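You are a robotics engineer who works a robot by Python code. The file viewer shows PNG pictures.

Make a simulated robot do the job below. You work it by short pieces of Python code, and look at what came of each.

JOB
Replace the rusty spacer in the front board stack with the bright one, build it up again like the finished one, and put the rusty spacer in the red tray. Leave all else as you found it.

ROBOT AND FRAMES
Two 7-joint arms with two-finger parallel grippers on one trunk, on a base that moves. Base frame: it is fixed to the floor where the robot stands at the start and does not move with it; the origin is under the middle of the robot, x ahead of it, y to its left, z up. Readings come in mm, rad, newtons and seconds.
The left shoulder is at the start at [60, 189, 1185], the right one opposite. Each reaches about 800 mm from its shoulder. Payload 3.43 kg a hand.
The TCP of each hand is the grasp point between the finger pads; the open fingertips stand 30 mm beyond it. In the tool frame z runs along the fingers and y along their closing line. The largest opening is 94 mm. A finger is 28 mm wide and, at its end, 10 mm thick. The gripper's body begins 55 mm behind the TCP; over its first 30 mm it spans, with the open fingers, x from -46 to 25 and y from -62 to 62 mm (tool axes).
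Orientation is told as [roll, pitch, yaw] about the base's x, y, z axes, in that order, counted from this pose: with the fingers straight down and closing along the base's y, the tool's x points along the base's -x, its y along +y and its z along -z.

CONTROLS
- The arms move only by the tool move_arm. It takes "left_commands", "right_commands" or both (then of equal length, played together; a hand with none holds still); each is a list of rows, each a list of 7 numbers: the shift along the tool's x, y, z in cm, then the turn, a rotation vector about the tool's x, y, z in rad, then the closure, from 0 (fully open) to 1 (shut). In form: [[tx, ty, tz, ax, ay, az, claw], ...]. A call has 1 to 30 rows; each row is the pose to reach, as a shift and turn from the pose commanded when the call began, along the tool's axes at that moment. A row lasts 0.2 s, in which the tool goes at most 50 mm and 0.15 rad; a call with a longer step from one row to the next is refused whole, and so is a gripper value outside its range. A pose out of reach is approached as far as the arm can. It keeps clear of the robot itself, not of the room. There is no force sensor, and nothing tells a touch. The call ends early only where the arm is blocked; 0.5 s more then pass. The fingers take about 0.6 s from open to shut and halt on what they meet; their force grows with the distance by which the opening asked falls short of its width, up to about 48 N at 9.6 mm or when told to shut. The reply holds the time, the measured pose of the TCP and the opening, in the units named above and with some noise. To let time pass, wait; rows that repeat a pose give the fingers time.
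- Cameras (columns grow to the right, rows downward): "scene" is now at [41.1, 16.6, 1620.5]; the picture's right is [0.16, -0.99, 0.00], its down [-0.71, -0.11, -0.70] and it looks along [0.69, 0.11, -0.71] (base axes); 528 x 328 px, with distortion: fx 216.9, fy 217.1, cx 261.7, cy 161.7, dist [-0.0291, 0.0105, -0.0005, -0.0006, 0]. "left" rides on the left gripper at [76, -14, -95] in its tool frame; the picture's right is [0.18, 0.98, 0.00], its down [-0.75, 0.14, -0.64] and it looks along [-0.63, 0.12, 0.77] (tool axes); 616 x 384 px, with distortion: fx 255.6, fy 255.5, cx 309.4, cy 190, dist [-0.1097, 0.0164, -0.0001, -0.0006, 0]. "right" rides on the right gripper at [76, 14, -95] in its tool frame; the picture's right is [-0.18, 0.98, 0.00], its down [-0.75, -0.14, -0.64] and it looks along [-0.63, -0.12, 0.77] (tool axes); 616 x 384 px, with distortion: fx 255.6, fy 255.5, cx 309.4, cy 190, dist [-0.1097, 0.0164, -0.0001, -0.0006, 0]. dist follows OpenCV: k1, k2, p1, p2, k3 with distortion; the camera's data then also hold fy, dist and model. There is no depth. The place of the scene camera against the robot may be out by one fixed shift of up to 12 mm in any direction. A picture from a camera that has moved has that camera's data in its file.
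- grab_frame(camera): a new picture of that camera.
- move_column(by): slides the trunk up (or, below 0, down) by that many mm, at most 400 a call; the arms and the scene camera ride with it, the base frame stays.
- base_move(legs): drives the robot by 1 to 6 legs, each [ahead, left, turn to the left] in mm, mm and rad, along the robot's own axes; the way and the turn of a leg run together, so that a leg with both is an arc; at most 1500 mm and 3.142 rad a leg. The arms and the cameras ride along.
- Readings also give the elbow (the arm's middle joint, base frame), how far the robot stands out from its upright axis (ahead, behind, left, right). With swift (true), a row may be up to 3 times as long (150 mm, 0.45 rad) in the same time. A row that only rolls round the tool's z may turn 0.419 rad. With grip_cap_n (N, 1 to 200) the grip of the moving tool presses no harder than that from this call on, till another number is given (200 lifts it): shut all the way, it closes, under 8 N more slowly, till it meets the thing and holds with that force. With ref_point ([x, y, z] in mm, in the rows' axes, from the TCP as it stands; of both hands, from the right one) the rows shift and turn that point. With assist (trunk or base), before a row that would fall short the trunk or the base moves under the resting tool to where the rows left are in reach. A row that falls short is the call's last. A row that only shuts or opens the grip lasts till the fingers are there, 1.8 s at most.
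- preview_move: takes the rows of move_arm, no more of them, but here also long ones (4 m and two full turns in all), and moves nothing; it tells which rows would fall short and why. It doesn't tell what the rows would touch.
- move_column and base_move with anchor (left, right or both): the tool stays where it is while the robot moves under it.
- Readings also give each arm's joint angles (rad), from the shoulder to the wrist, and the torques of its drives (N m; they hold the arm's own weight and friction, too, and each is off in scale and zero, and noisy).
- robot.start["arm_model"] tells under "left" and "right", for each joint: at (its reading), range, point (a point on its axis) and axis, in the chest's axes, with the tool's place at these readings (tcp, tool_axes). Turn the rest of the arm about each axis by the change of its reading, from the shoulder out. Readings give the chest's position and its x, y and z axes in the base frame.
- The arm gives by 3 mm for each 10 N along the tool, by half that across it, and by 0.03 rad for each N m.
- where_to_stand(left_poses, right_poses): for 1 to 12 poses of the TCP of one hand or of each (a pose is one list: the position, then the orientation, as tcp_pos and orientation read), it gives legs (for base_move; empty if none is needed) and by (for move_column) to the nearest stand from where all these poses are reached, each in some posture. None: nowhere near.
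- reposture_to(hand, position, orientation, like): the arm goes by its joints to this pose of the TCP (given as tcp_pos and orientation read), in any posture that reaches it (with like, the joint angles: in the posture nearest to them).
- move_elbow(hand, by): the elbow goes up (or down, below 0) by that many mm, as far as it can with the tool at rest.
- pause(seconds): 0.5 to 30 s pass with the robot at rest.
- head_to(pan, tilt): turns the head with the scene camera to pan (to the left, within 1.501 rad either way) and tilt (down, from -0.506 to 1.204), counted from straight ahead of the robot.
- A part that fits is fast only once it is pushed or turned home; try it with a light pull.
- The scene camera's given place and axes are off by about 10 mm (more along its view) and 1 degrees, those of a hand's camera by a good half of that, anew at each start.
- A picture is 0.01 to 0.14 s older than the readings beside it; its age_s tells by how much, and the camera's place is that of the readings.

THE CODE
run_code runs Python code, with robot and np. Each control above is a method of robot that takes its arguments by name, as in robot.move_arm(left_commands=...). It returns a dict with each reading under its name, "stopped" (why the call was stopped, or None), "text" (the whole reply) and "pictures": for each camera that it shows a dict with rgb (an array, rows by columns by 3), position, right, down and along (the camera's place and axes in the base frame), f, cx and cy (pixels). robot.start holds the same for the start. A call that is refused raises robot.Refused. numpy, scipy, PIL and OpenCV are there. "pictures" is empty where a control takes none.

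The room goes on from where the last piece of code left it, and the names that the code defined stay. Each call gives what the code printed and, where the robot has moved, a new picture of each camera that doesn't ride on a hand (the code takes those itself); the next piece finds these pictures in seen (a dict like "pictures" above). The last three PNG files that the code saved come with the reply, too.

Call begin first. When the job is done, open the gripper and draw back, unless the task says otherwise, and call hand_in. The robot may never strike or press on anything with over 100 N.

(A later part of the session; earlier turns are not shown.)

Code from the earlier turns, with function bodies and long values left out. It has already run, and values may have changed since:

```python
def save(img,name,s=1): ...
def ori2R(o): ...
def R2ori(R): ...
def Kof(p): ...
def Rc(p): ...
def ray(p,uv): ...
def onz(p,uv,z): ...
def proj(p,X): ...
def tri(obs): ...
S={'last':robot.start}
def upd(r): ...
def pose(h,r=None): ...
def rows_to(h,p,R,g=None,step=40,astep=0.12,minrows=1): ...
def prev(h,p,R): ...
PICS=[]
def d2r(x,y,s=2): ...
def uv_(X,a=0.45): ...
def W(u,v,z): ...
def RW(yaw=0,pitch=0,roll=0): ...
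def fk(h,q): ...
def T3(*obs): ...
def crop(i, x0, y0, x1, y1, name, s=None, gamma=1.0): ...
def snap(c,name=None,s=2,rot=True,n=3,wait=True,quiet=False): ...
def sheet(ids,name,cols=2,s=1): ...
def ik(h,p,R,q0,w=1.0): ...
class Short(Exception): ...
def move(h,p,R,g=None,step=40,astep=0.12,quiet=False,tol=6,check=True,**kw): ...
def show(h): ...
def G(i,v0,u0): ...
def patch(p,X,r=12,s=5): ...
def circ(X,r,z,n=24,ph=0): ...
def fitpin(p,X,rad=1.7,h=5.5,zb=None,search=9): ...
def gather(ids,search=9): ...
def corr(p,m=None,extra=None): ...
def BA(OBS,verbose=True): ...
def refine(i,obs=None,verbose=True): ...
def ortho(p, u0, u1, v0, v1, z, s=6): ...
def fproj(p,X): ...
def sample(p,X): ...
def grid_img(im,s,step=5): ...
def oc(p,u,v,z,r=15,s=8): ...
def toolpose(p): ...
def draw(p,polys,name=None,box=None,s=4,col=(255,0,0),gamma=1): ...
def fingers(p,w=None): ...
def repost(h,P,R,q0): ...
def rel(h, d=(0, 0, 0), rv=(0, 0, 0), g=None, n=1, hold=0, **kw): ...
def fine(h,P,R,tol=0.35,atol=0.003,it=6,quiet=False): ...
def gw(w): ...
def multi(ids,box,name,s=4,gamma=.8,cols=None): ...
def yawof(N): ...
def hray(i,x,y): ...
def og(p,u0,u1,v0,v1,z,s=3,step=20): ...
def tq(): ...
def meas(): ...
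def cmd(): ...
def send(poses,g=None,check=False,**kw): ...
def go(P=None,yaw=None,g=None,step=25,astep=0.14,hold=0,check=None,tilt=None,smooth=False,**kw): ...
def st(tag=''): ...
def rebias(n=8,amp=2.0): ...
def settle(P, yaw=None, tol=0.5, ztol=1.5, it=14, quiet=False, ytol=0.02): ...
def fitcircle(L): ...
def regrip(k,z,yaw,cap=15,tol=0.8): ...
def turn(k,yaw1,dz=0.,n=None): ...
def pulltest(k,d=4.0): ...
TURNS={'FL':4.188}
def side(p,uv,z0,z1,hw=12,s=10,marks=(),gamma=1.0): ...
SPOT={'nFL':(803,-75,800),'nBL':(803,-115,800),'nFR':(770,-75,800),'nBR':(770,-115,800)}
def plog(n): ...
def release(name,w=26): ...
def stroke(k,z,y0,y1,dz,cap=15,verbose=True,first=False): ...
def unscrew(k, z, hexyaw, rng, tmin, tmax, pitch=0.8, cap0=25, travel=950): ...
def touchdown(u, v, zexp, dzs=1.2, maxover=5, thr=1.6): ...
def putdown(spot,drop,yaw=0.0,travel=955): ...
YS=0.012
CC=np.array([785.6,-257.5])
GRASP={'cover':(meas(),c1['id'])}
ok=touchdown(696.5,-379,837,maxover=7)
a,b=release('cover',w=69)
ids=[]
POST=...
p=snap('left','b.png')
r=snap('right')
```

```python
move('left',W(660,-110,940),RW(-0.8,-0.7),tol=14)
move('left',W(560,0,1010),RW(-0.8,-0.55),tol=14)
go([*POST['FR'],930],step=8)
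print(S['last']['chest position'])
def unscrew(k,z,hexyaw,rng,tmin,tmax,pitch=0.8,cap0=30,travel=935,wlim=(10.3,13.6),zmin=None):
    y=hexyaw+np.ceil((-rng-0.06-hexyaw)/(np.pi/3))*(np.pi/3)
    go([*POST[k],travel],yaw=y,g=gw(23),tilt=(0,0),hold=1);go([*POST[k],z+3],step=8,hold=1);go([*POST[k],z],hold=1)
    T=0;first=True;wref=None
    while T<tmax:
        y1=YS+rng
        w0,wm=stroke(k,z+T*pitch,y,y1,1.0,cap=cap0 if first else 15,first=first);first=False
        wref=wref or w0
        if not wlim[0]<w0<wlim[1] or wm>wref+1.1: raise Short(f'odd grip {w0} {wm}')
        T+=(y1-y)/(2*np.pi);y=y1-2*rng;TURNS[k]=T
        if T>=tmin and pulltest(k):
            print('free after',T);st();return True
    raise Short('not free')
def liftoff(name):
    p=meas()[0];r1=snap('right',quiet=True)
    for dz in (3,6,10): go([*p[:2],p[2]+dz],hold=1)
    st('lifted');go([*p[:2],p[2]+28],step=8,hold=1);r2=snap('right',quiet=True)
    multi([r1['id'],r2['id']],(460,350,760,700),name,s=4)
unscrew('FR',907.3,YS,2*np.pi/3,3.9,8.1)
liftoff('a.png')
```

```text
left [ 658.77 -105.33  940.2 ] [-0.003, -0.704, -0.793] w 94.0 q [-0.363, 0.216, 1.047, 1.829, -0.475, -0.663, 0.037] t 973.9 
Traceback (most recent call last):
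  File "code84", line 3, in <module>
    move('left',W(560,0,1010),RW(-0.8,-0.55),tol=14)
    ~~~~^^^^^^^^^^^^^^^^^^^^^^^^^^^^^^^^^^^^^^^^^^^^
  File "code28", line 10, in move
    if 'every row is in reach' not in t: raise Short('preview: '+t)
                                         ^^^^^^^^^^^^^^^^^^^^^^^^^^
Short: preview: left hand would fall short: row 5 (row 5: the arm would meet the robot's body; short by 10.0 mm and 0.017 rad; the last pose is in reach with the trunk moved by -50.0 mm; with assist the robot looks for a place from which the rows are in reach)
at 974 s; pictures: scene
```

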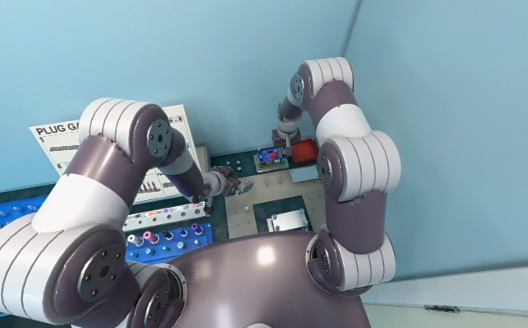

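```python
def left_park():
    move('left',W(600,-40,1000),RW(-0.9,-0.5),tol=14,quiet=True)
    move('left',W(575,110,1030),RW(-0.9,-0.35),tol=14)
left_park()
go([*POST['FR'],930],step=8)
print(S['last']['chest position'])
def unscrew(k,z,hexyaw,rng,tmin,tmax,pitch=0.8,cap0=30,travel=935,wlim=(10.3,13.6),zmin=None):
    y=hexyaw+np.ceil((-rng-0.06-hexyaw)/(np.pi/3))*(np.pi/3)
    go([*POST[k],travel],yaw=y,g=gw(23),tilt=(0,0),hold=1);go([*POST[k],z+3],step=8,hold=1);go([*POST[k],z],hold=1)
    T=0;first=True;wref=None
    while T<tmax:
        y1=YS+rng
        w0,wm=stroke(k,z+T*pitch,y,y1,1.0,cap=cap0 if first else 15,first=first);first=False
        wref=wref or w0
        if not wlim[0]<w0<wlim[1] or wm>wref+1.1: raise Short(f'odd grip {w0} {wm}')
        T+=(y1-y)/(2*np.pi);y=y1-2*rng;TURNS[k]=T
        if T>=tmin and pulltest(k):
            print('free after',T);st();return True
    raise Short('not free')
def liftoff(name):
    p=meas()[0];r1=snap('right',quiet=True)
    for dz in (3,6,10): go([*p[:2],p[2]+dz],hold=1)
    st('lifted');go([*p[:2],p[2]+28],step=8,hold=1);r2=snap('right',quiet=True)
    multi([r1['id'],r2['id']],(460,350,760,700),name,s=4)
unscrew('FR',907.3,YS,2*np.pi/3,3.9,8.1)
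liftoff('a.png')
```

```text
left [ 577.14  111.24 1029.5 ] [-0.004, -0.354, -0.897] w 94.0 q [0.44, 0.106, 0.365, 2.435, -1.984, -0.38, 0.67] t 976.3 
[303.8, 16.7, 1193.1]
FR w0 11.1 wmax 11.1 z 908.1->909.4 post [ 766.91 -303.65] t7 [0.03, 0.0, 0.03, -0.05, -0.02]
FR w0 11.2 wmax 11.2 z 908.3->913.1 post [ 767.06 -303.85] t7 [0.03, -0.04, 0.0, -0.02, -0.03]
FR w0 11.5 wmax 11.5 z 909.5->916.3 post [ 766.97 -303.94] t7 [0.05, 0.0, -0.03, -0.05, -0.03]
FR w0 11.2 wmax 11.2 z 909.9->914.1 post [ 767.2 -303.5] t7 [0.03, -0.03, 0.0, -0.04, -0.03]
FR w0 11.3 wmax 11.3 z 909.4->913.5 post [ 767.1  -303.33] t7 [0.01, -0.03, -0.02, -0.03, -0.04]
FR w0 11.1 wmax 11.1 z 910.3->911.1 post [ 766.79 -303.54] t7 [0.05, 0.01, -0.01, -0.05, -0.04]
free after 3.9999999999999996
 m[766.8 -303.1 914.0] o[-4 5 2.104] m-c[-0.9 0.5 -1.1 -2] w11.1 tq[-2.07, -14.37, -9.34, -3.44, 0.4, 0.17, -0.03]
lifted m[766.2 -303.5 923.4] o[-3 8 2.104] m-c[-0.6 -0.4 -0.6 -2] w11.1 tq[-3.05, -14.21, -9.12, -3.46, 0.61, 0.39, 0.02]
at 1076 s; pictures: scene, a.png
```

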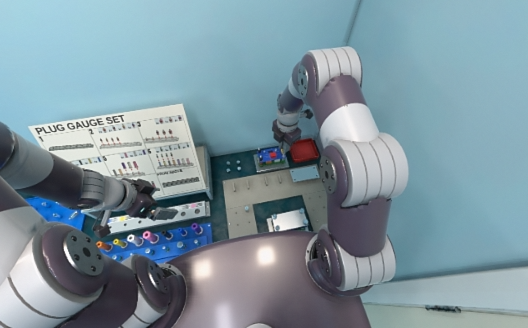

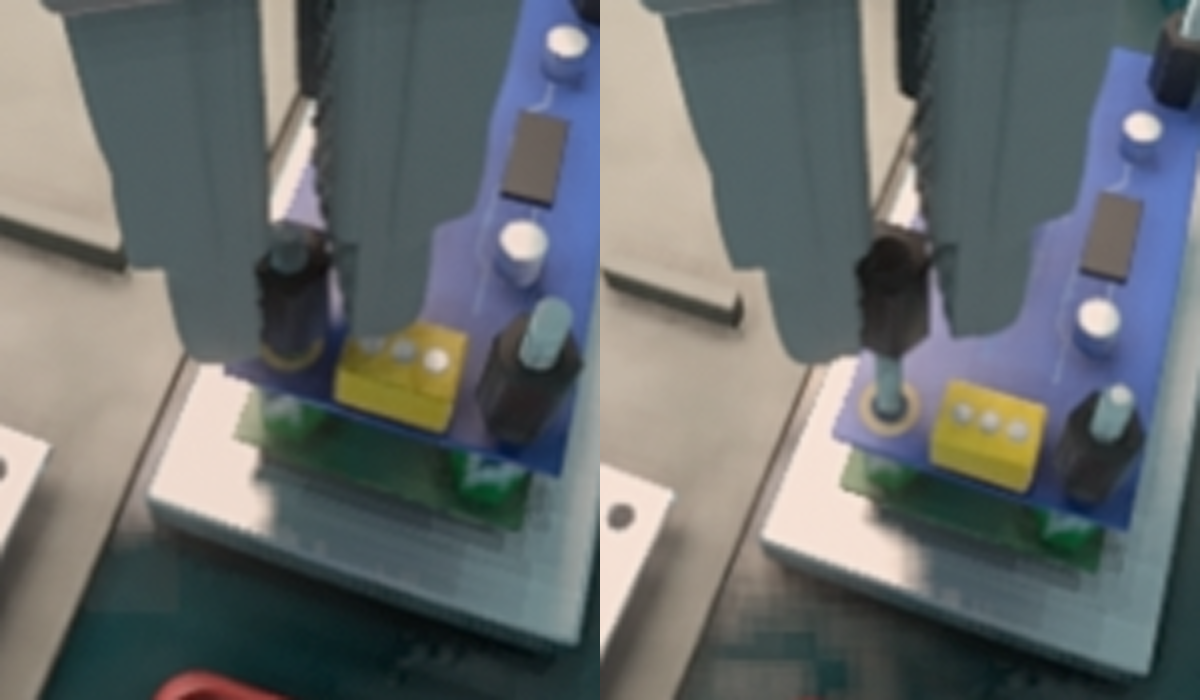

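```python
p=meas()[0]
go([*p[:2],950],step=4,hold=1);st();go([*p[:2],962],step=6,hold=1);r=snap('right')
SPOT.update({'kFR':(630,-70,801),'kBR':(630,-155,801),'kFL':(630,-200,801),'kBL':(630,-245,801)})
def putdown(spot,drop,yaw=0.0,travel=962):
    u,v,z=spot
    go([cmd()[0][0],cmd()[0][1],travel],step=15);go([min(cmd()[0][0],785),cmd()[0][1],travel],yaw=yaw,tilt=(0,0))
    go([min(u,775),v,travel]);go([u,v,z+drop+45]);go([u,v,z+drop+5],step=12,hold=1)
    ok=touchdown(u,v,z+drop,maxover=8);st('down %s'%ok);print(S['last']['right_joint angles'])
    if not ok: raise Short('no contact')
putdown(SPOT['kFR'],52.8)
r2=snap('right');multi([r['id'],r2['id']],(460,350,760,700),'a.png',s=4)
```

```text
m[766.9 -303.6 950.2] o[-6 4 2.102] m-c[0.9 1.2 0.2 -4] w11.1 tq[-0.73, -13.46, -9.7, -3.97, -0.06, -0.02, -0.01]
pic 124 right [ 791.56 -377.15 1057.1 ]
down True m[630.7 -69.1 854.4] o[2 -4 -0.001] m-c[0.7 0.9 4.0 -1] w11.1 tq[-0.18, -9.87, -5.21, -1.77, -0.08, -0.12, -0.07]
[-0.667, 0.691, 0.7, 1.473, 0.002, 0.274, 0.682]
pic 125 right [554.23 -55.05 949.6 ]
at 1092 s; pictures: scene, a.png
```

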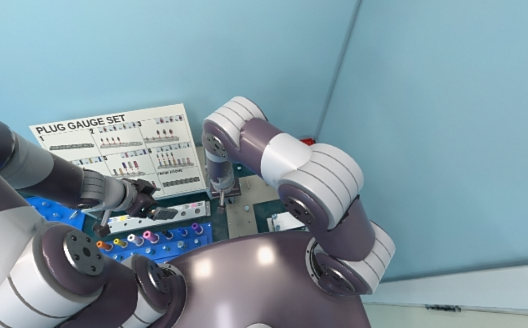

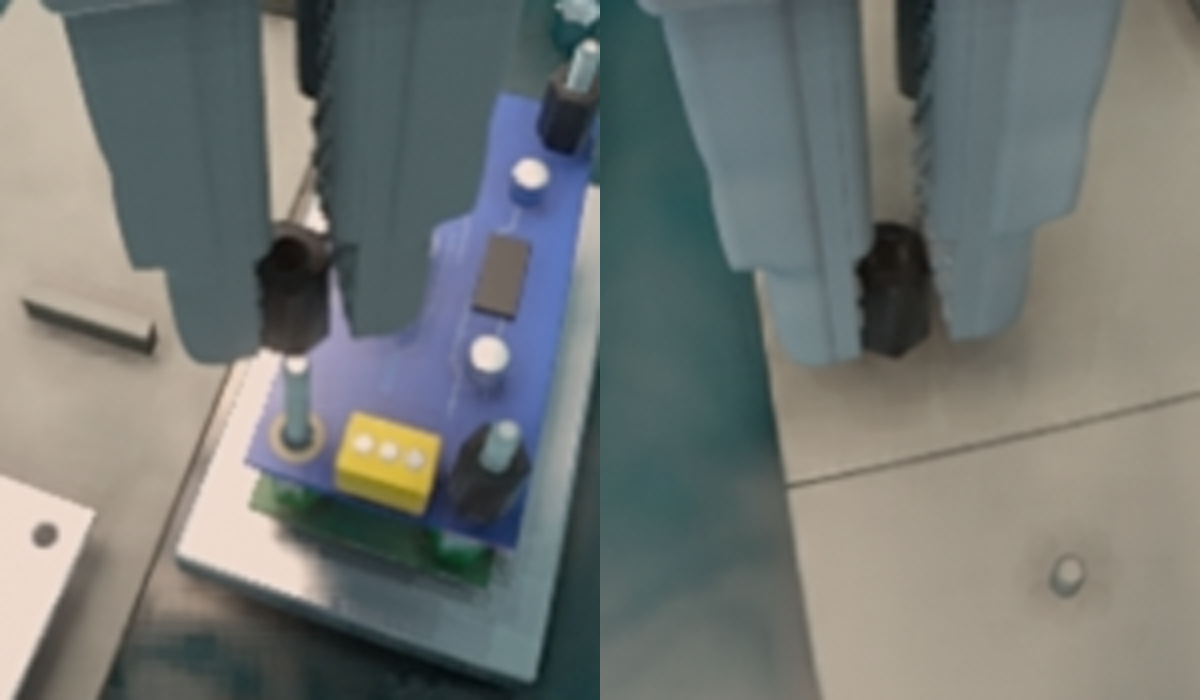

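```python
a,b=release('kFR',w=24)
def pull_sleeve(k,z,ztop,yaw=None,cap=15,travel=935):
    yaw=YS if yaw is None else yaw
    go([cmd()[0][0],cmd()[0][1],max(cmd()[0][2],travel)])
    go([min(POST[k][0],790),POST[k][1],travel],yaw=yaw,g=gw(22),tilt=(0,0));go([*POST[k],travel]);go([*POST[k],z+3],step=8,hold=1);go([*POST[k],z],hold=1)
    settle([*POST[k],z],tol=0.7,ztol=0.8,it=10)
    go(g=1.0,grip_cap_n=cap,hold=1);st('closed');r0=snap('right',quiet=True);p=meas()[0];GRASP[k+str(int(z))]=(meas(),r0['id'])
    t0=S['last']['right_joint torques'][1];zz=p[2]
    while zz<ztop:
        zz+=3 if zz<p[2]+5 else 6
        go([*p[:2],zz],step=3,hold=1)
        if meas()[0][2]<zz-3.5 or S['last']['right_joint torques'][1]<t0-3.5: st('drag');raise Short('sleeve drags')
    st('off');r1=snap('right',quiet=True);return r0['id'],r1['id'],p[2]
i0,i1,zg=pull_sleeve('BR',907.3,952)
multi([b,i0,i1],(460,350,760,700),'a.png',s=3)
```

```text
settle9 m[805.1 -302.9 907.1] o[1 -2 0.012] m-c[0.1 2.1 -0.4 0] w21.8 tq[-0.88, -15.45, -9.7, -4.17, -0.09, -0.02, -0.02]
closed m[805.7 -303.3 907.3] o[-1 1 0.012] m-c[0.6 1.6 -0.2 0] w11.4 tq[-0.96, -15.51, -9.62, -4.05, -0.11, -0.01, 0.05]
off m[805.5 -300.0 955.3] o[-1 0 0.010] m-c[-0.2 3.2 -0.1 -2] w11.4 tq[-0.89, -14.52, -10.08, -4.58, -0.05, 0.04, -0.01]
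at 1117 s; pictures: scene, a.png
```

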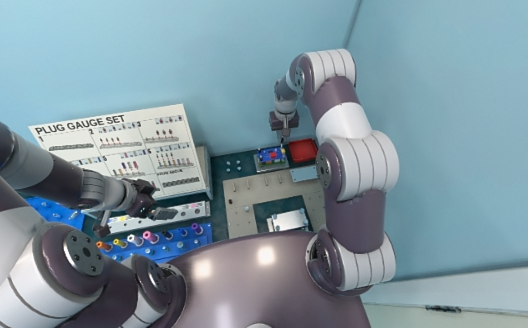

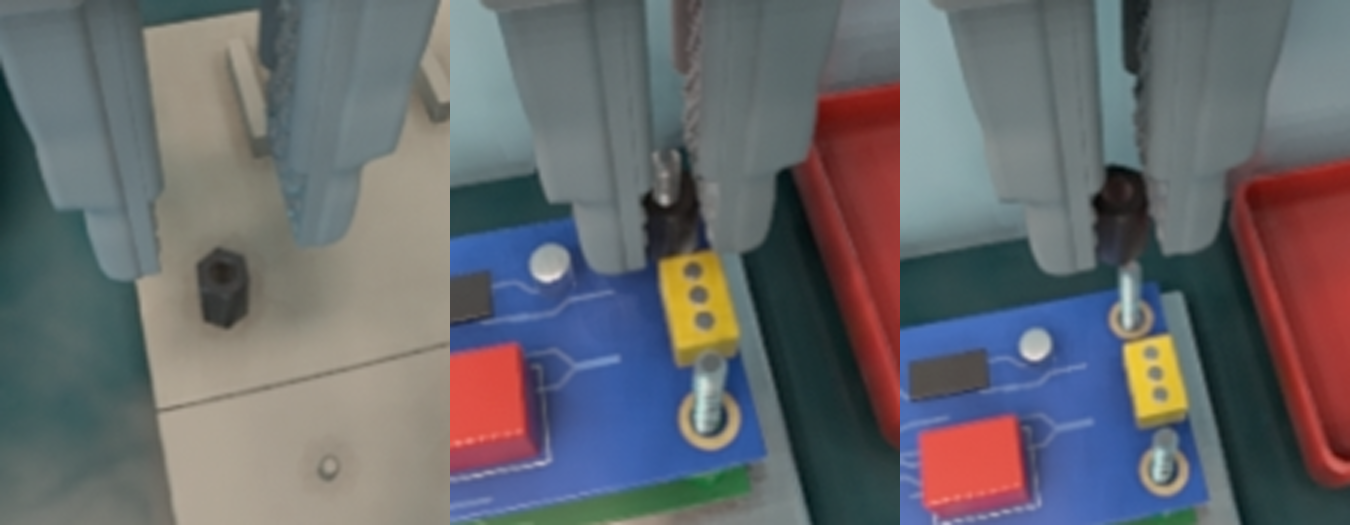

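```python
go([785,-290,965]);rebias(8);go([785,-290,965],yaw=0,tilt=(0,0))
putdown(SPOT['kBR'],zg-856.8);a,b1=release('kBR',w=24)
i0,i1,zg=pull_sleeve('FL',904,949)
putdown(SPOT['kFL'],zg-856.8);a,b2=release('kFL',w=23)
multi([b1,i1,b2],(420,350,760,700),'a.png',s=3)
```

```text
bias [-0.55  0.76  0.2 ] [-0.12 -1.17  0.62] sd [0.58 0.73 0.97] [2.84 2.11 2.55]
down True m[631.1 -153.0 850.6] o[5 -6 -0.002] m-c[1.1 2.0 1.2 -2] w11.4 tq[-1.22, -8.03, -4.44, -0.96, -0.06, 0.14, 0.04]
[-0.466, 0.59, 0.798, 1.609, 0.014, 0.138, 0.466]
settle2 m[765.7 -212.3 903.2] o[4 1 0.011] m-c[0.3 -0.1 -0.5 -1] w22.5 tq[-0.68, -14.61, -9.34, -3.8, -0.07, -0.08, -0.04]
closed m[766.2 -211.3 903.1] o[1 -1 0.013] m-c[0.8 0.8 -0.6 1] w11.3 tq[-0.76, -14.54, -9.31, -3.64, -0.08, -0.01, 0.0]
off m[766.8 -211.2 952.5] o[-2 -2 0.013] m-c[0.6 -0.1 1.4 1] w11.3 tq[-0.8, -13.65, -9.61, -4.22, -0.09, 0.03, 0.01]
down True m[630.0 -199.3 846.7] o[1 -3 0.004] m-c[0.0 0.7 2.8 4] w11.3 tq[-0.46, -8.52, -4.14, -0.68, -0.02, 0.07, -0.03]
[-0.332, 0.565, 0.843, 1.648, 0.014, 0.082, 0.33]
at 1165 s; pictures: scene, a.png
```

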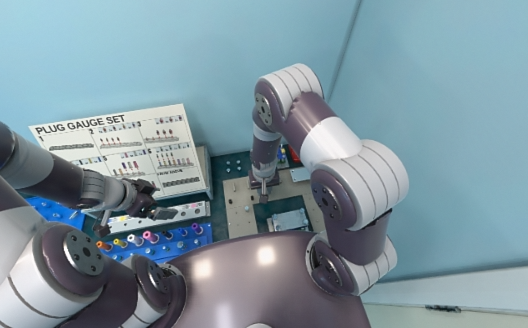

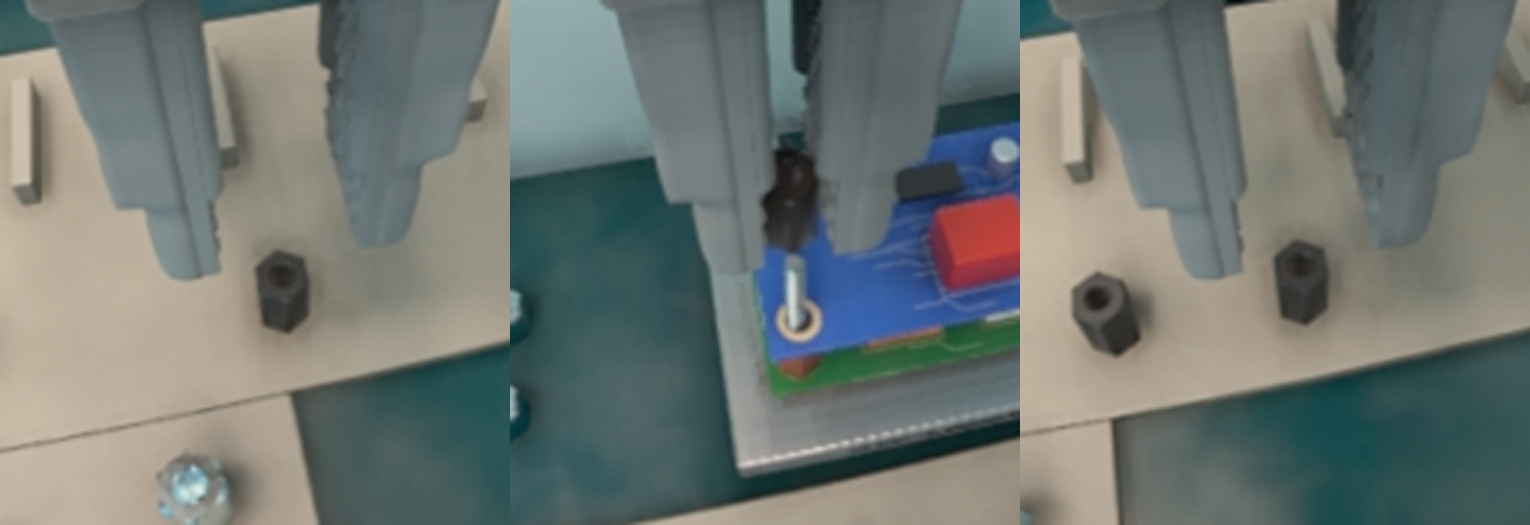

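```python
SPOT['kBL']=(648,-248,801)
i0,i1,zg=pull_sleeve('BL',904,949)
putdown(SPOT['kBL'],zg-857.2);a,b2=release('kBL',w=23)
multi([i1,b2],(360,350,760,740),'a.png',s=3)
go([648,-248,945]);go([780,-258,940],g=0.0)
ids=[]
for (u,v,z,yaw) in [(785,-258,935,-1.55),(780,-258,935,0),(785,-258,935,1.59)]:
    go([u,v,z],yaw=yaw,hold=1);ids.append(snap('right')['id'])
save(np.vstack([np.hstack([oc(corr(PICS[i]),*POST[k],857) for k in POST]) for i in ids]),'b.png')
save(np.vstack([og(corr(PICS[i]),745,825,-330,-190,857,s=5,step=10) for i in ids]),'c.png')
```

```text
settle1 m[804.2 -211.7 904.0] o[1 -2 0.010] m-c[0.1 -0.8 -0.0 -2] w21.8 tq[-0.99, -15.14, -9.88, -4.53, -0.05, 0.03, 0.04]
closed m[803.5 -212.1 904.3] o[-1 3 0.009] m-c[-0.6 -1.3 0.3 -3] w11.5 tq[-0.76, -15.84, -9.19, -3.79, -0.27, 0.04, 0.03]
off m[803.7 -211.7 952.8] o[-3 0 0.011] m-c[0.3 0.4 0.4 -1] w11.5 tq[-0.82, -14.65, -10.14, -4.76, -0.09, 0.04, 0.05]
down True m[646.8 -247.0 845.9] o[1 0 0.002] m-c[-1.2 1.0 1.1 2] w11.5 tq[-0.01, -9.26, -6.22, -2.01, 0.03, -0.24, -0.06]
[-0.171, 0.574, 0.834, 1.63, 0.0, 0.103, 0.183]
pic 144 right [ 799.48 -181.41 1029.  ]
pic 145 right [ 704.44 -243.44 1029.9 ]
pic 146 right [ 772.69 -334.82 1029.3 ]
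at 1206 s; pictures: scene, a.png, b.png, c.png
```

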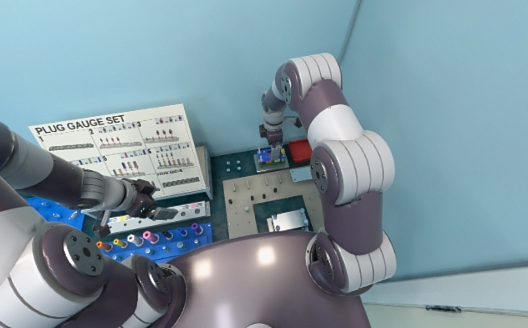

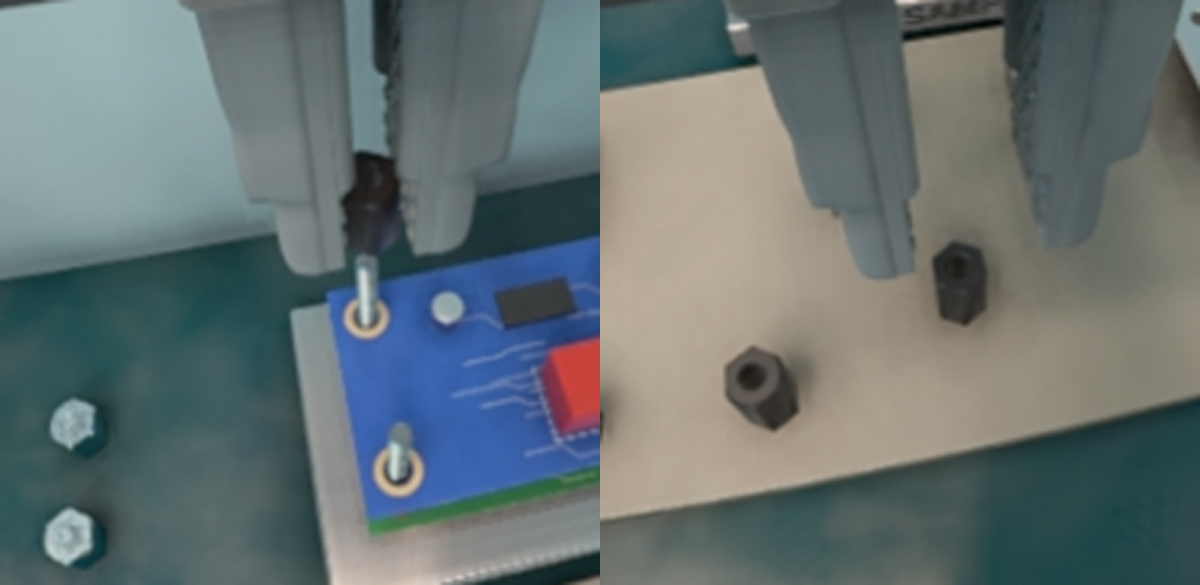

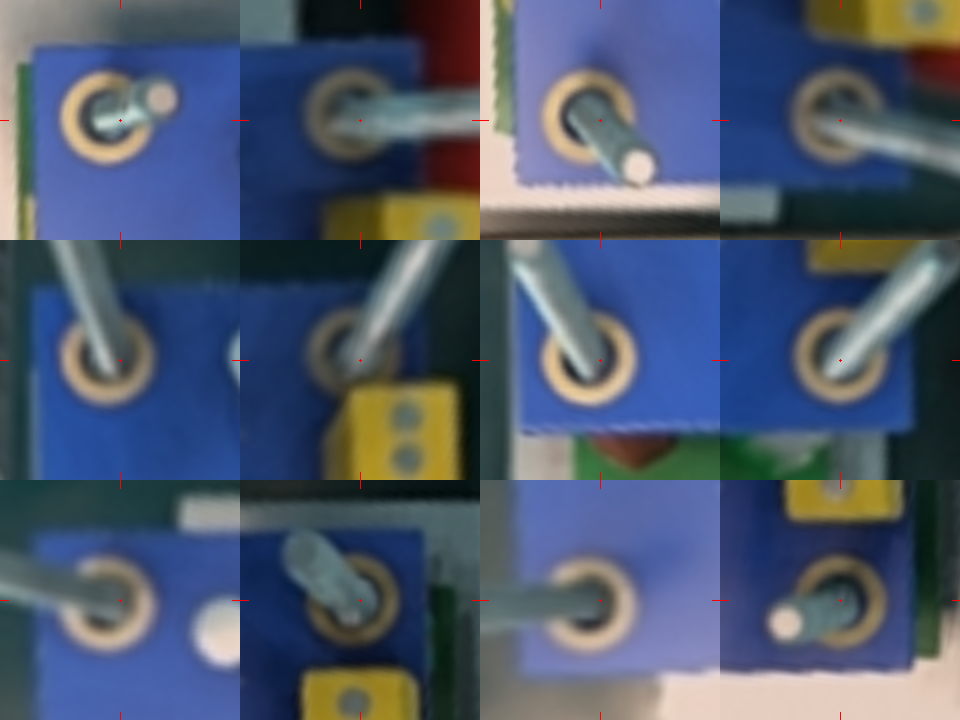

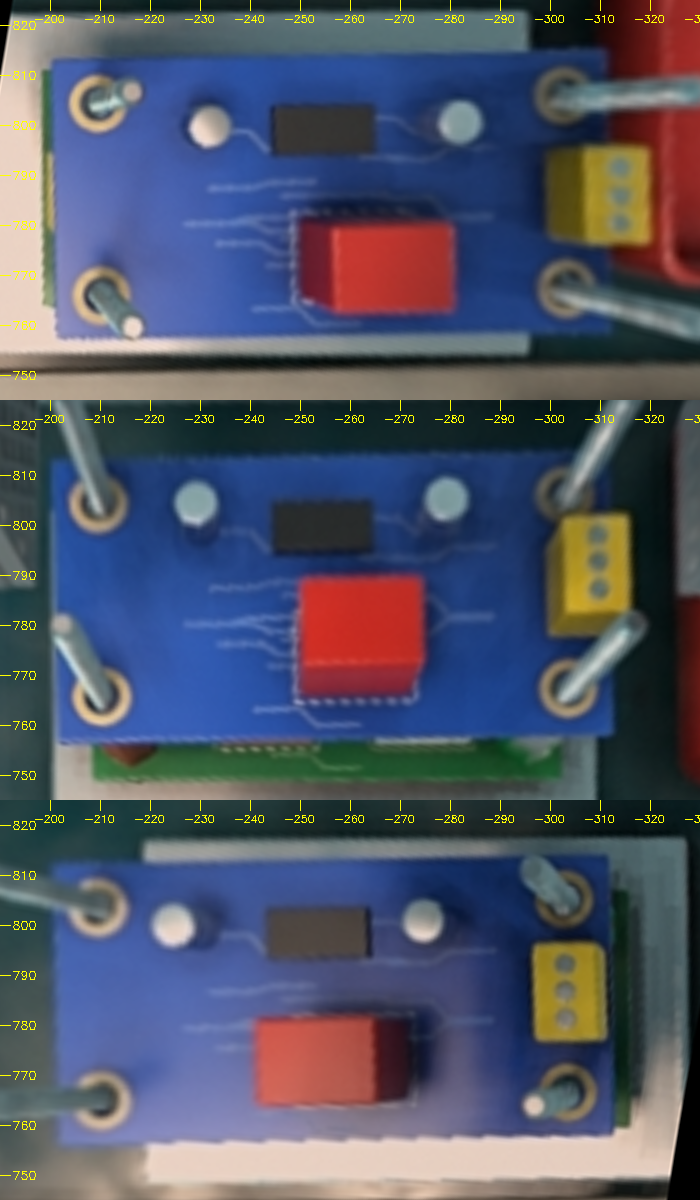

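```python
YS=0.015;CC=np.array([785.6,-256.6])
go([*CC,935],yaw=YS+np.pi/2,g=gw(72),hold=1);go([*CC,887],step=8,hold=1);go([*CC,883.5],hold=1);settle([*CC,883.5],tol=0.6,ztol=0.8,ytol=0.004)
go(g=1.0,grip_cap_n=20,hold=1);st('closed');c1=snap('right','a.png');GRASP['blue']=(meas(),c1['id'])
p=meas()[0];t0=S['last']['right_joint torques'][1]
for dz in (2,5,9,14,19,24,29,34,39,44):
    go([*p[:2],p[2]+dz],step=2.5,hold=1);st()
    if meas()[0][2]<p[2]+dz-3.5 or S['last']['right_joint torques'][1]<t0-3.5: raise Short('drags')
c2=snap('right','b.png')
```

```text
settle2 m[786.0 -256.9 882.7] o[0 -4 1.589] m-c[0.9 -0.2 -0.7 3] w72.9 tq[-0.68, -15.35, -9.26, -3.8, -0.08, -0.04, -0.01]
closed m[785.7 -256.5 884.4] o[-2 0 1.587] m-c[0.6 0.2 1.0 1] w54.9 tq[-0.68, -15.08, -9.37, -3.66, -0.07, 0.05, -0.05]
pic 147 right [ 770.95 -332.43  977.3 ]
 m[784.6 -255.9 885.7] o[-2 0 1.587] m-c[-1.0 0.6 -0.6 1] w54.9 tq[-1.0, -15.24, -9.7, -3.98, -0.07, 0.05, -0.02]
 m[786.1 -256.9 888.2] o[0 0 1.587] m-c[0.5 -0.4 -1.1 1] w54.9 tq[-0.83, -15.58, -10.36, -4.84, -0.27, -0.36, -0.05]
 m[786.4 -256.8 893.9] o[-2 0 1.587] m-c[0.7 -0.3 0.6 1] w54.9 tq[-0.9, -15.57, -9.77, -4.1, -0.03, -0.06, 0.02]
 m[785.9 -257.0 897.2] o[0 -1 1.586] m-c[0.3 -0.6 -1.1 0] w54.9 tq[-0.53, -16.41, -10.62, -5.08, -0.29, -0.55, -0.1]
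 m[786.7 -256.9 903.4] o[0 1 1.586] m-c[1.0 -0.5 0.1 0] w54.9 tq[-0.9, -16.88, -10.77, -5.05, -0.32, -0.78, -0.05]
 m[785.9 -257.6 907.1] o[-3 -3 1.587] m-c[0.2 -1.1 -1.2 1] w54.9 tq[0.06, -15.86, -10.01, -4.25, -0.35, -0.17, -0.09]
 m[784.5 -256.7 911.7] o[-3 -1 1.588] m-c[-1.2 -0.2 -1.6 2] w54.9 tq[-0.67, -14.86, -10.05, -4.24, -0.06, 0.05, 0.0]
 m[786.4 -255.5 918.1] o[-3 -1 1.587] m-c[0.7 1.0 -0.2 1] w54.9 tq[-0.87, -15.62, -10.27, -4.51, -0.15, -0.21, -0.03]
 m[785.4 -257.9 923.1] o[-3 -1 1.588] m-c[-0.2 -1.4 -0.2 2] w54.9 tq[-0.82, -15.45, -9.61, -4.11, -0.08, -0.01, 0.03]
 m[785.3 -257.3 928.6] o[-3 -1 1.588] m-c[-0.4 -0.8 0.3 2] w54.9 tq[-0.64, -14.36, -10.02, -4.25, -0.03, 0.04, -0.07]
pic 148 right [ 772.48 -332.95 1022.5 ]
at 1220 s; pictures: scene, a.png, b.png
```

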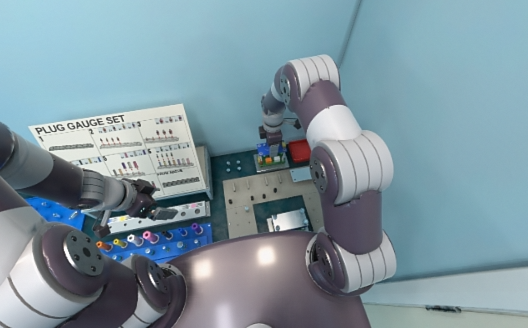

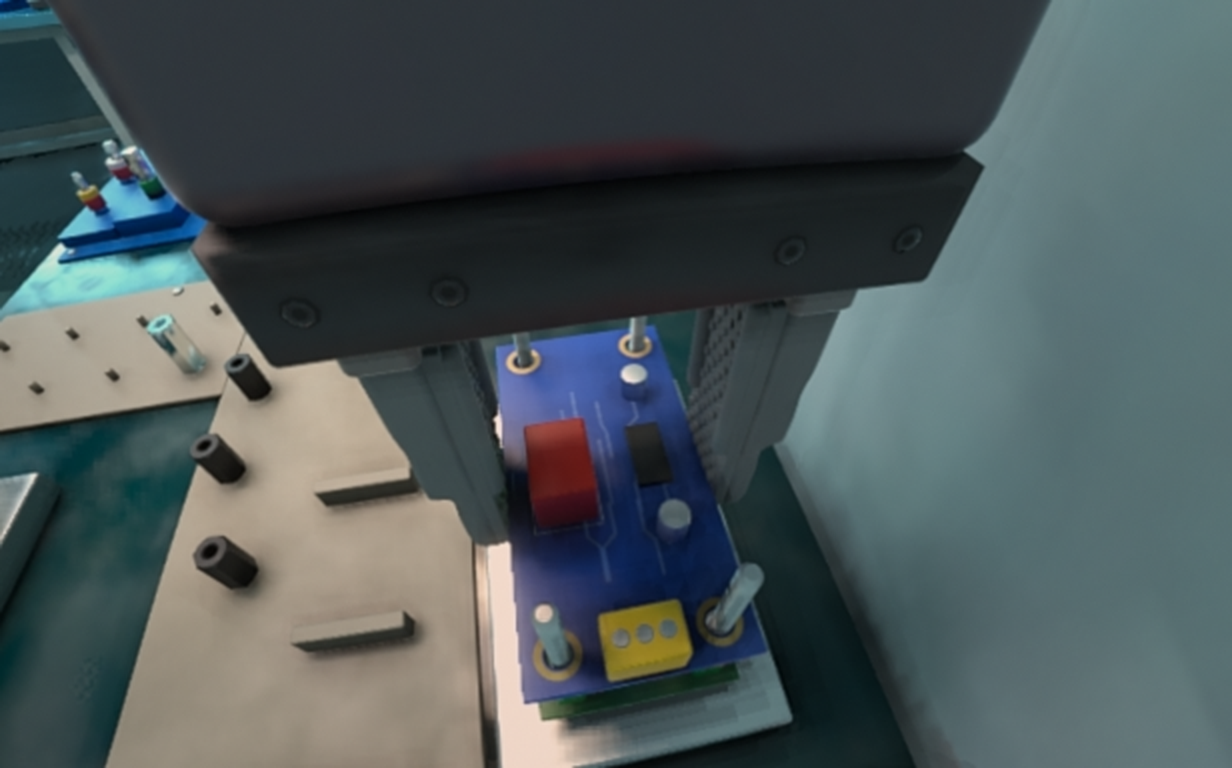

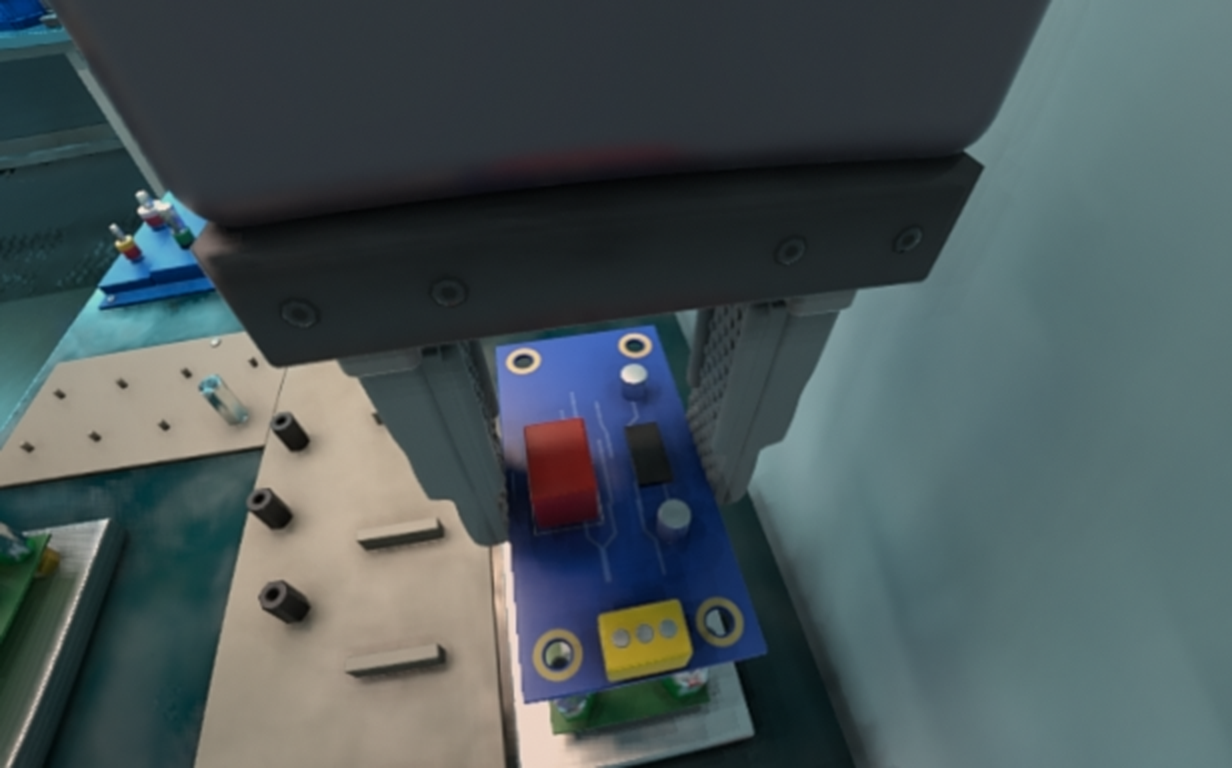

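```python
go([*CC,948],step=10);go([696,-220,945]);go([696,-115.5,935]);go([696,-115.5,880]);go([696,-115.5,848],step=10,hold=1);st()
ok=touchdown(696,-115.5,841,maxover=7);st('down %s'%ok);assert ok
a,b=release('blue',w=68);multi([a,b],(400,300,860,768),'a.png',s=2)
go([696,-115.5,935]);go([775,-245,935],g=0.0)
ids=[]
for (u,v,z,yaw) in [(785,-240,935,1.59),(775,-245,935,0),(780,-255,935,-1.55)]:
    go([u,v,z],yaw=yaw,hold=1);ids.append(snap('right')['id'])
save(np.vstack([np.hstack([oc(corr(PICS[i]),*POST[k],855.4) for k in POST]) for i in ids]),'b.png')
save(np.vstack([og(corr(PICS[i]),745,825,-330,-190,825,s=5,step=10) for i in ids]),'c.png')
```

```text
m[694.5 -116.9 846.2] o[-3 -3 1.587] m-c[-1.5 -1.4 -1.8 1] w54.9 tq[-0.93, -14.64, -8.34, -2.75, -0.05, -0.09, 0.04]
down True m[695.9 -113.9 840.6] o[-3 -1 1.587] m-c[-0.1 1.6 2.2 1] w54.9 tq[-0.21, -11.05, -6.9, -3.0, -0.25, -0.37, 0.02]
pic 152 right [ 771.63 -316.77 1031.3 ]
pic 153 right [ 699.37 -232.55 1028.7 ]
pic 154 right [ 791.92 -177.75 1028.5 ]
at 1246 s; pictures: scene, a.png, b.png, c.png
```

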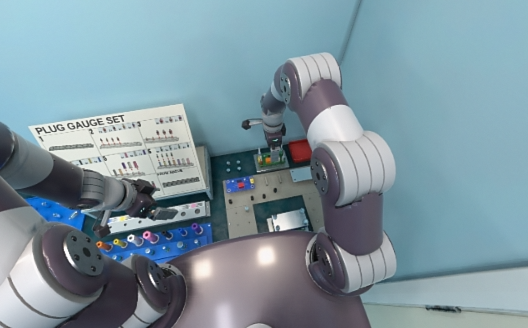

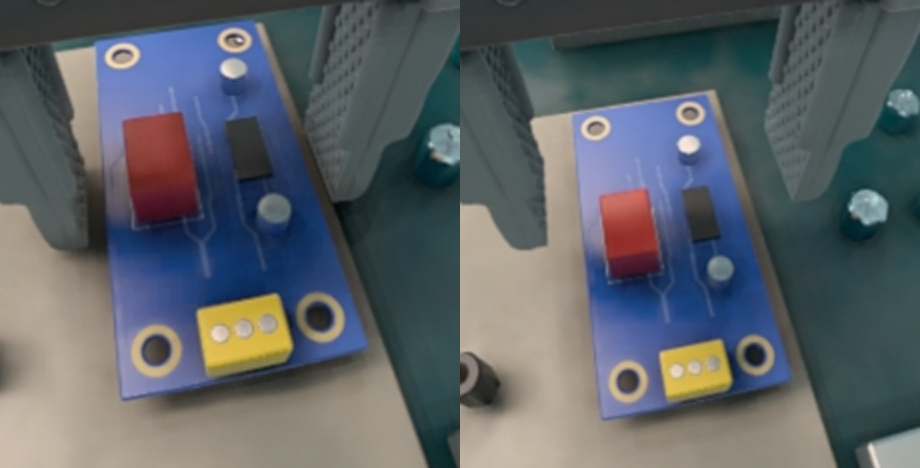

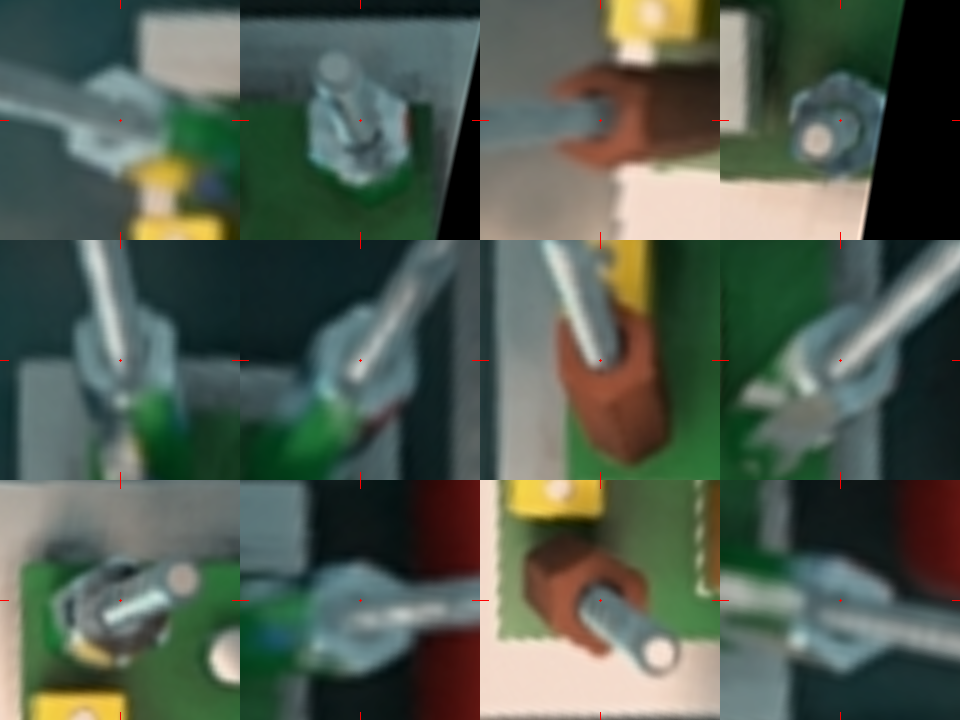

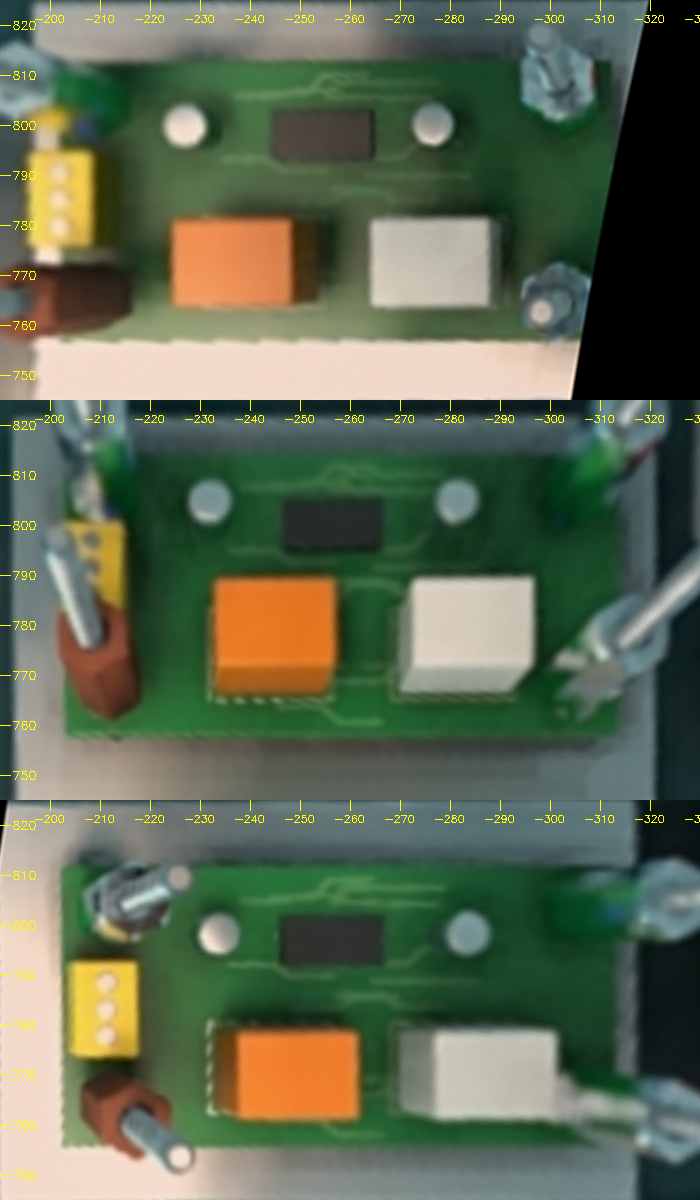

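```python
i0,i1,zg=pull_sleeve('FL',879.5,955)
go([770,-230,968],step=10);go([790,-398,968]);r=snap('right','b.png')
multi([i0,i1],(460,350,760,700),'a.png',s=3)
save(og(corr(r),740,880,-480,-330,803,s=5,step=10),'c.png')
```

```text
settle1 m[765.8 -212.0 879.1] o[4 3 0.018] m-c[-0.1 -0.3 -0.6 3] w21.9 tq[-0.92, -14.5, -9.11, -3.63, -0.09, 0.0, -0.02]
closed m[765.6 -211.7 879.0] o[1 0 0.021] m-c[-0.3 -0.0 -0.7 6] w11.7 tq[-0.67, -15.29, -9.0, -3.79, -0.08, -0.05, 0.0]
off m[765.9 -212.1 957.9] o[0 -2 0.018] m-c[0.3 -0.4 0.9 3] w11.7 tq[-0.56, -13.51, -9.73, -4.3, -0.06, 0.04, -0.06]
pic 157 right [ 714.27 -383.57 1060.7 ]
at 1269 s; pictures: scene, b.png, a.png, c.png
```

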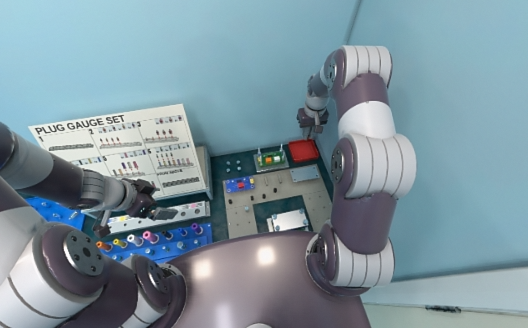

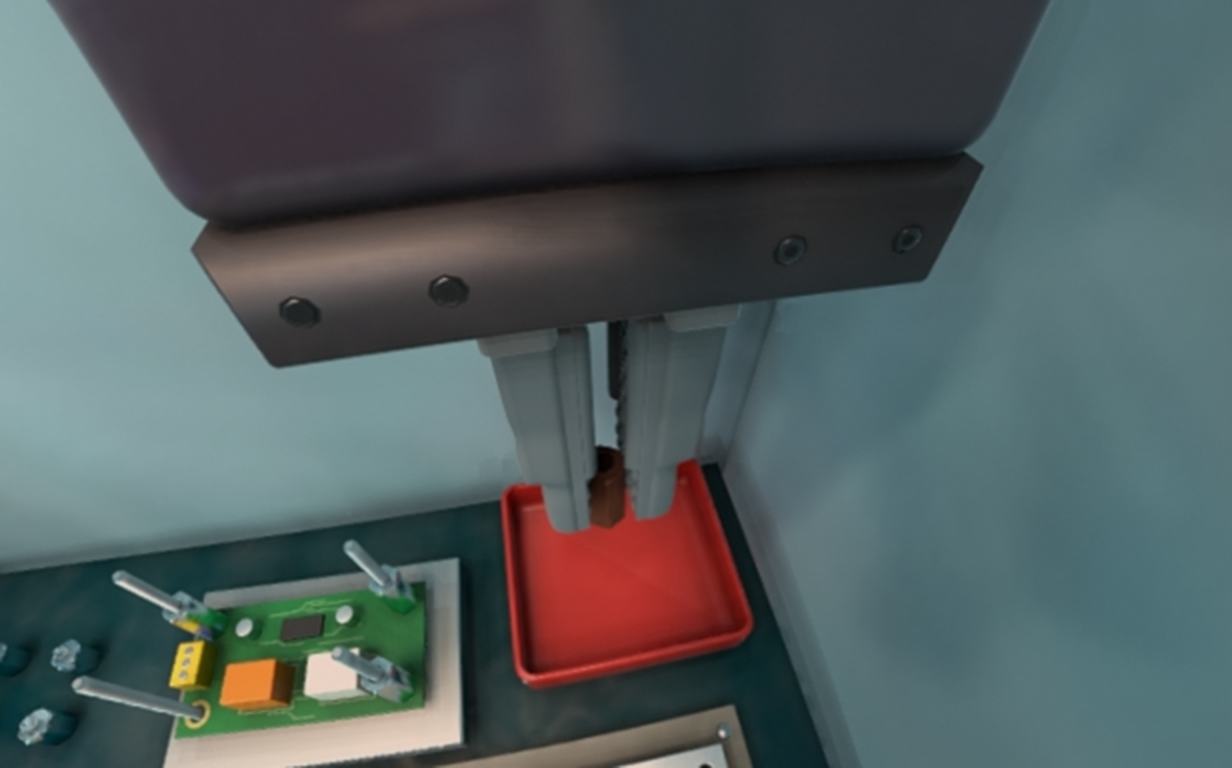

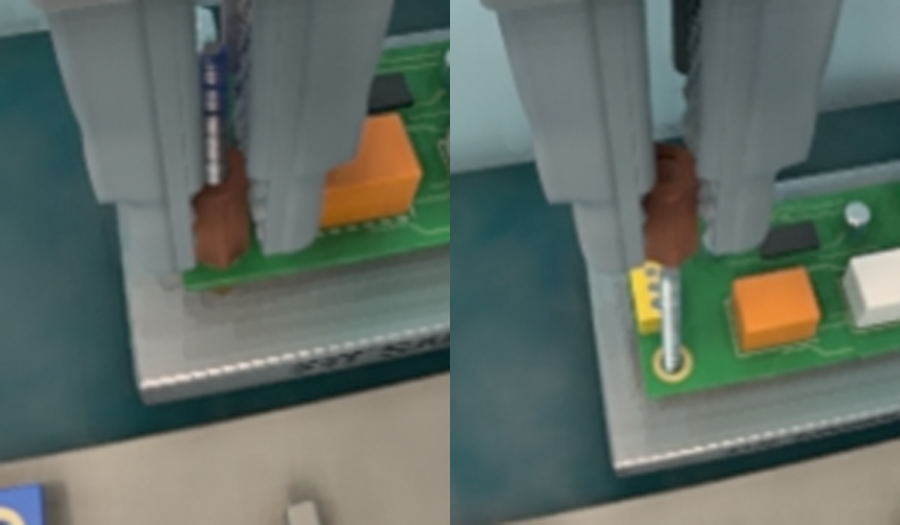

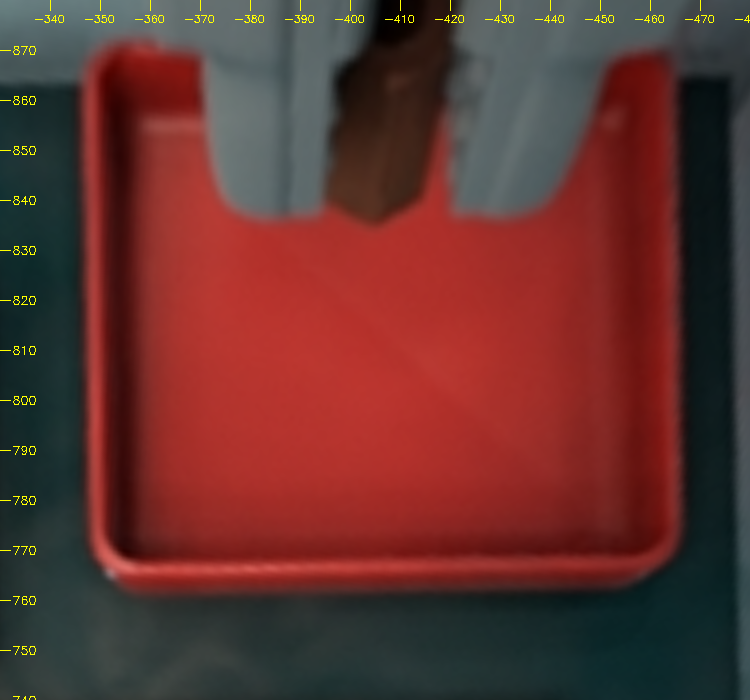

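```python
go([803,-403,900],yaw=0);go([803,-403,863],step=10,hold=1)
ok=touchdown(803,-403,855,maxover=7);st('down %s'%ok);assert ok
a,b=release('rusty',w=24);multi([a,b],(400,350,860,768),'a.png',s=2)
go([795,-400,945]);go([700,-300,945]);go([640,-140,930],g=gw(40));go([610,-126,905],hold=1)
r=snap('right','b.png');print(S['last']['right_joint angles']);q=refine(r['id'])
save(np.hstack([oc(corr(r),590,-126,z) for z in (803,833)]),'c.png')
```

```text
down True m[803.0 -403.0 854.0] o[0 -4 0.001] m-c[0.0 -0.0 3.0 1] w11.7 tq[-0.43, -12.81, -7.65, -3.34, -0.1, -0.09, -0.05]
pic 161 right [ 532.97 -112.86  998.7 ]
[-0.572, 0.414, 0.77, 1.728, -0.014, 0.225, 0.6]
pic 161 pins 4 rms 0.15 dx [-0.16  1.12  0.34] mrad [-2.62 -0.52  0.66]
at 1288 s; pictures: scene, a.png, b.png, c.png
```

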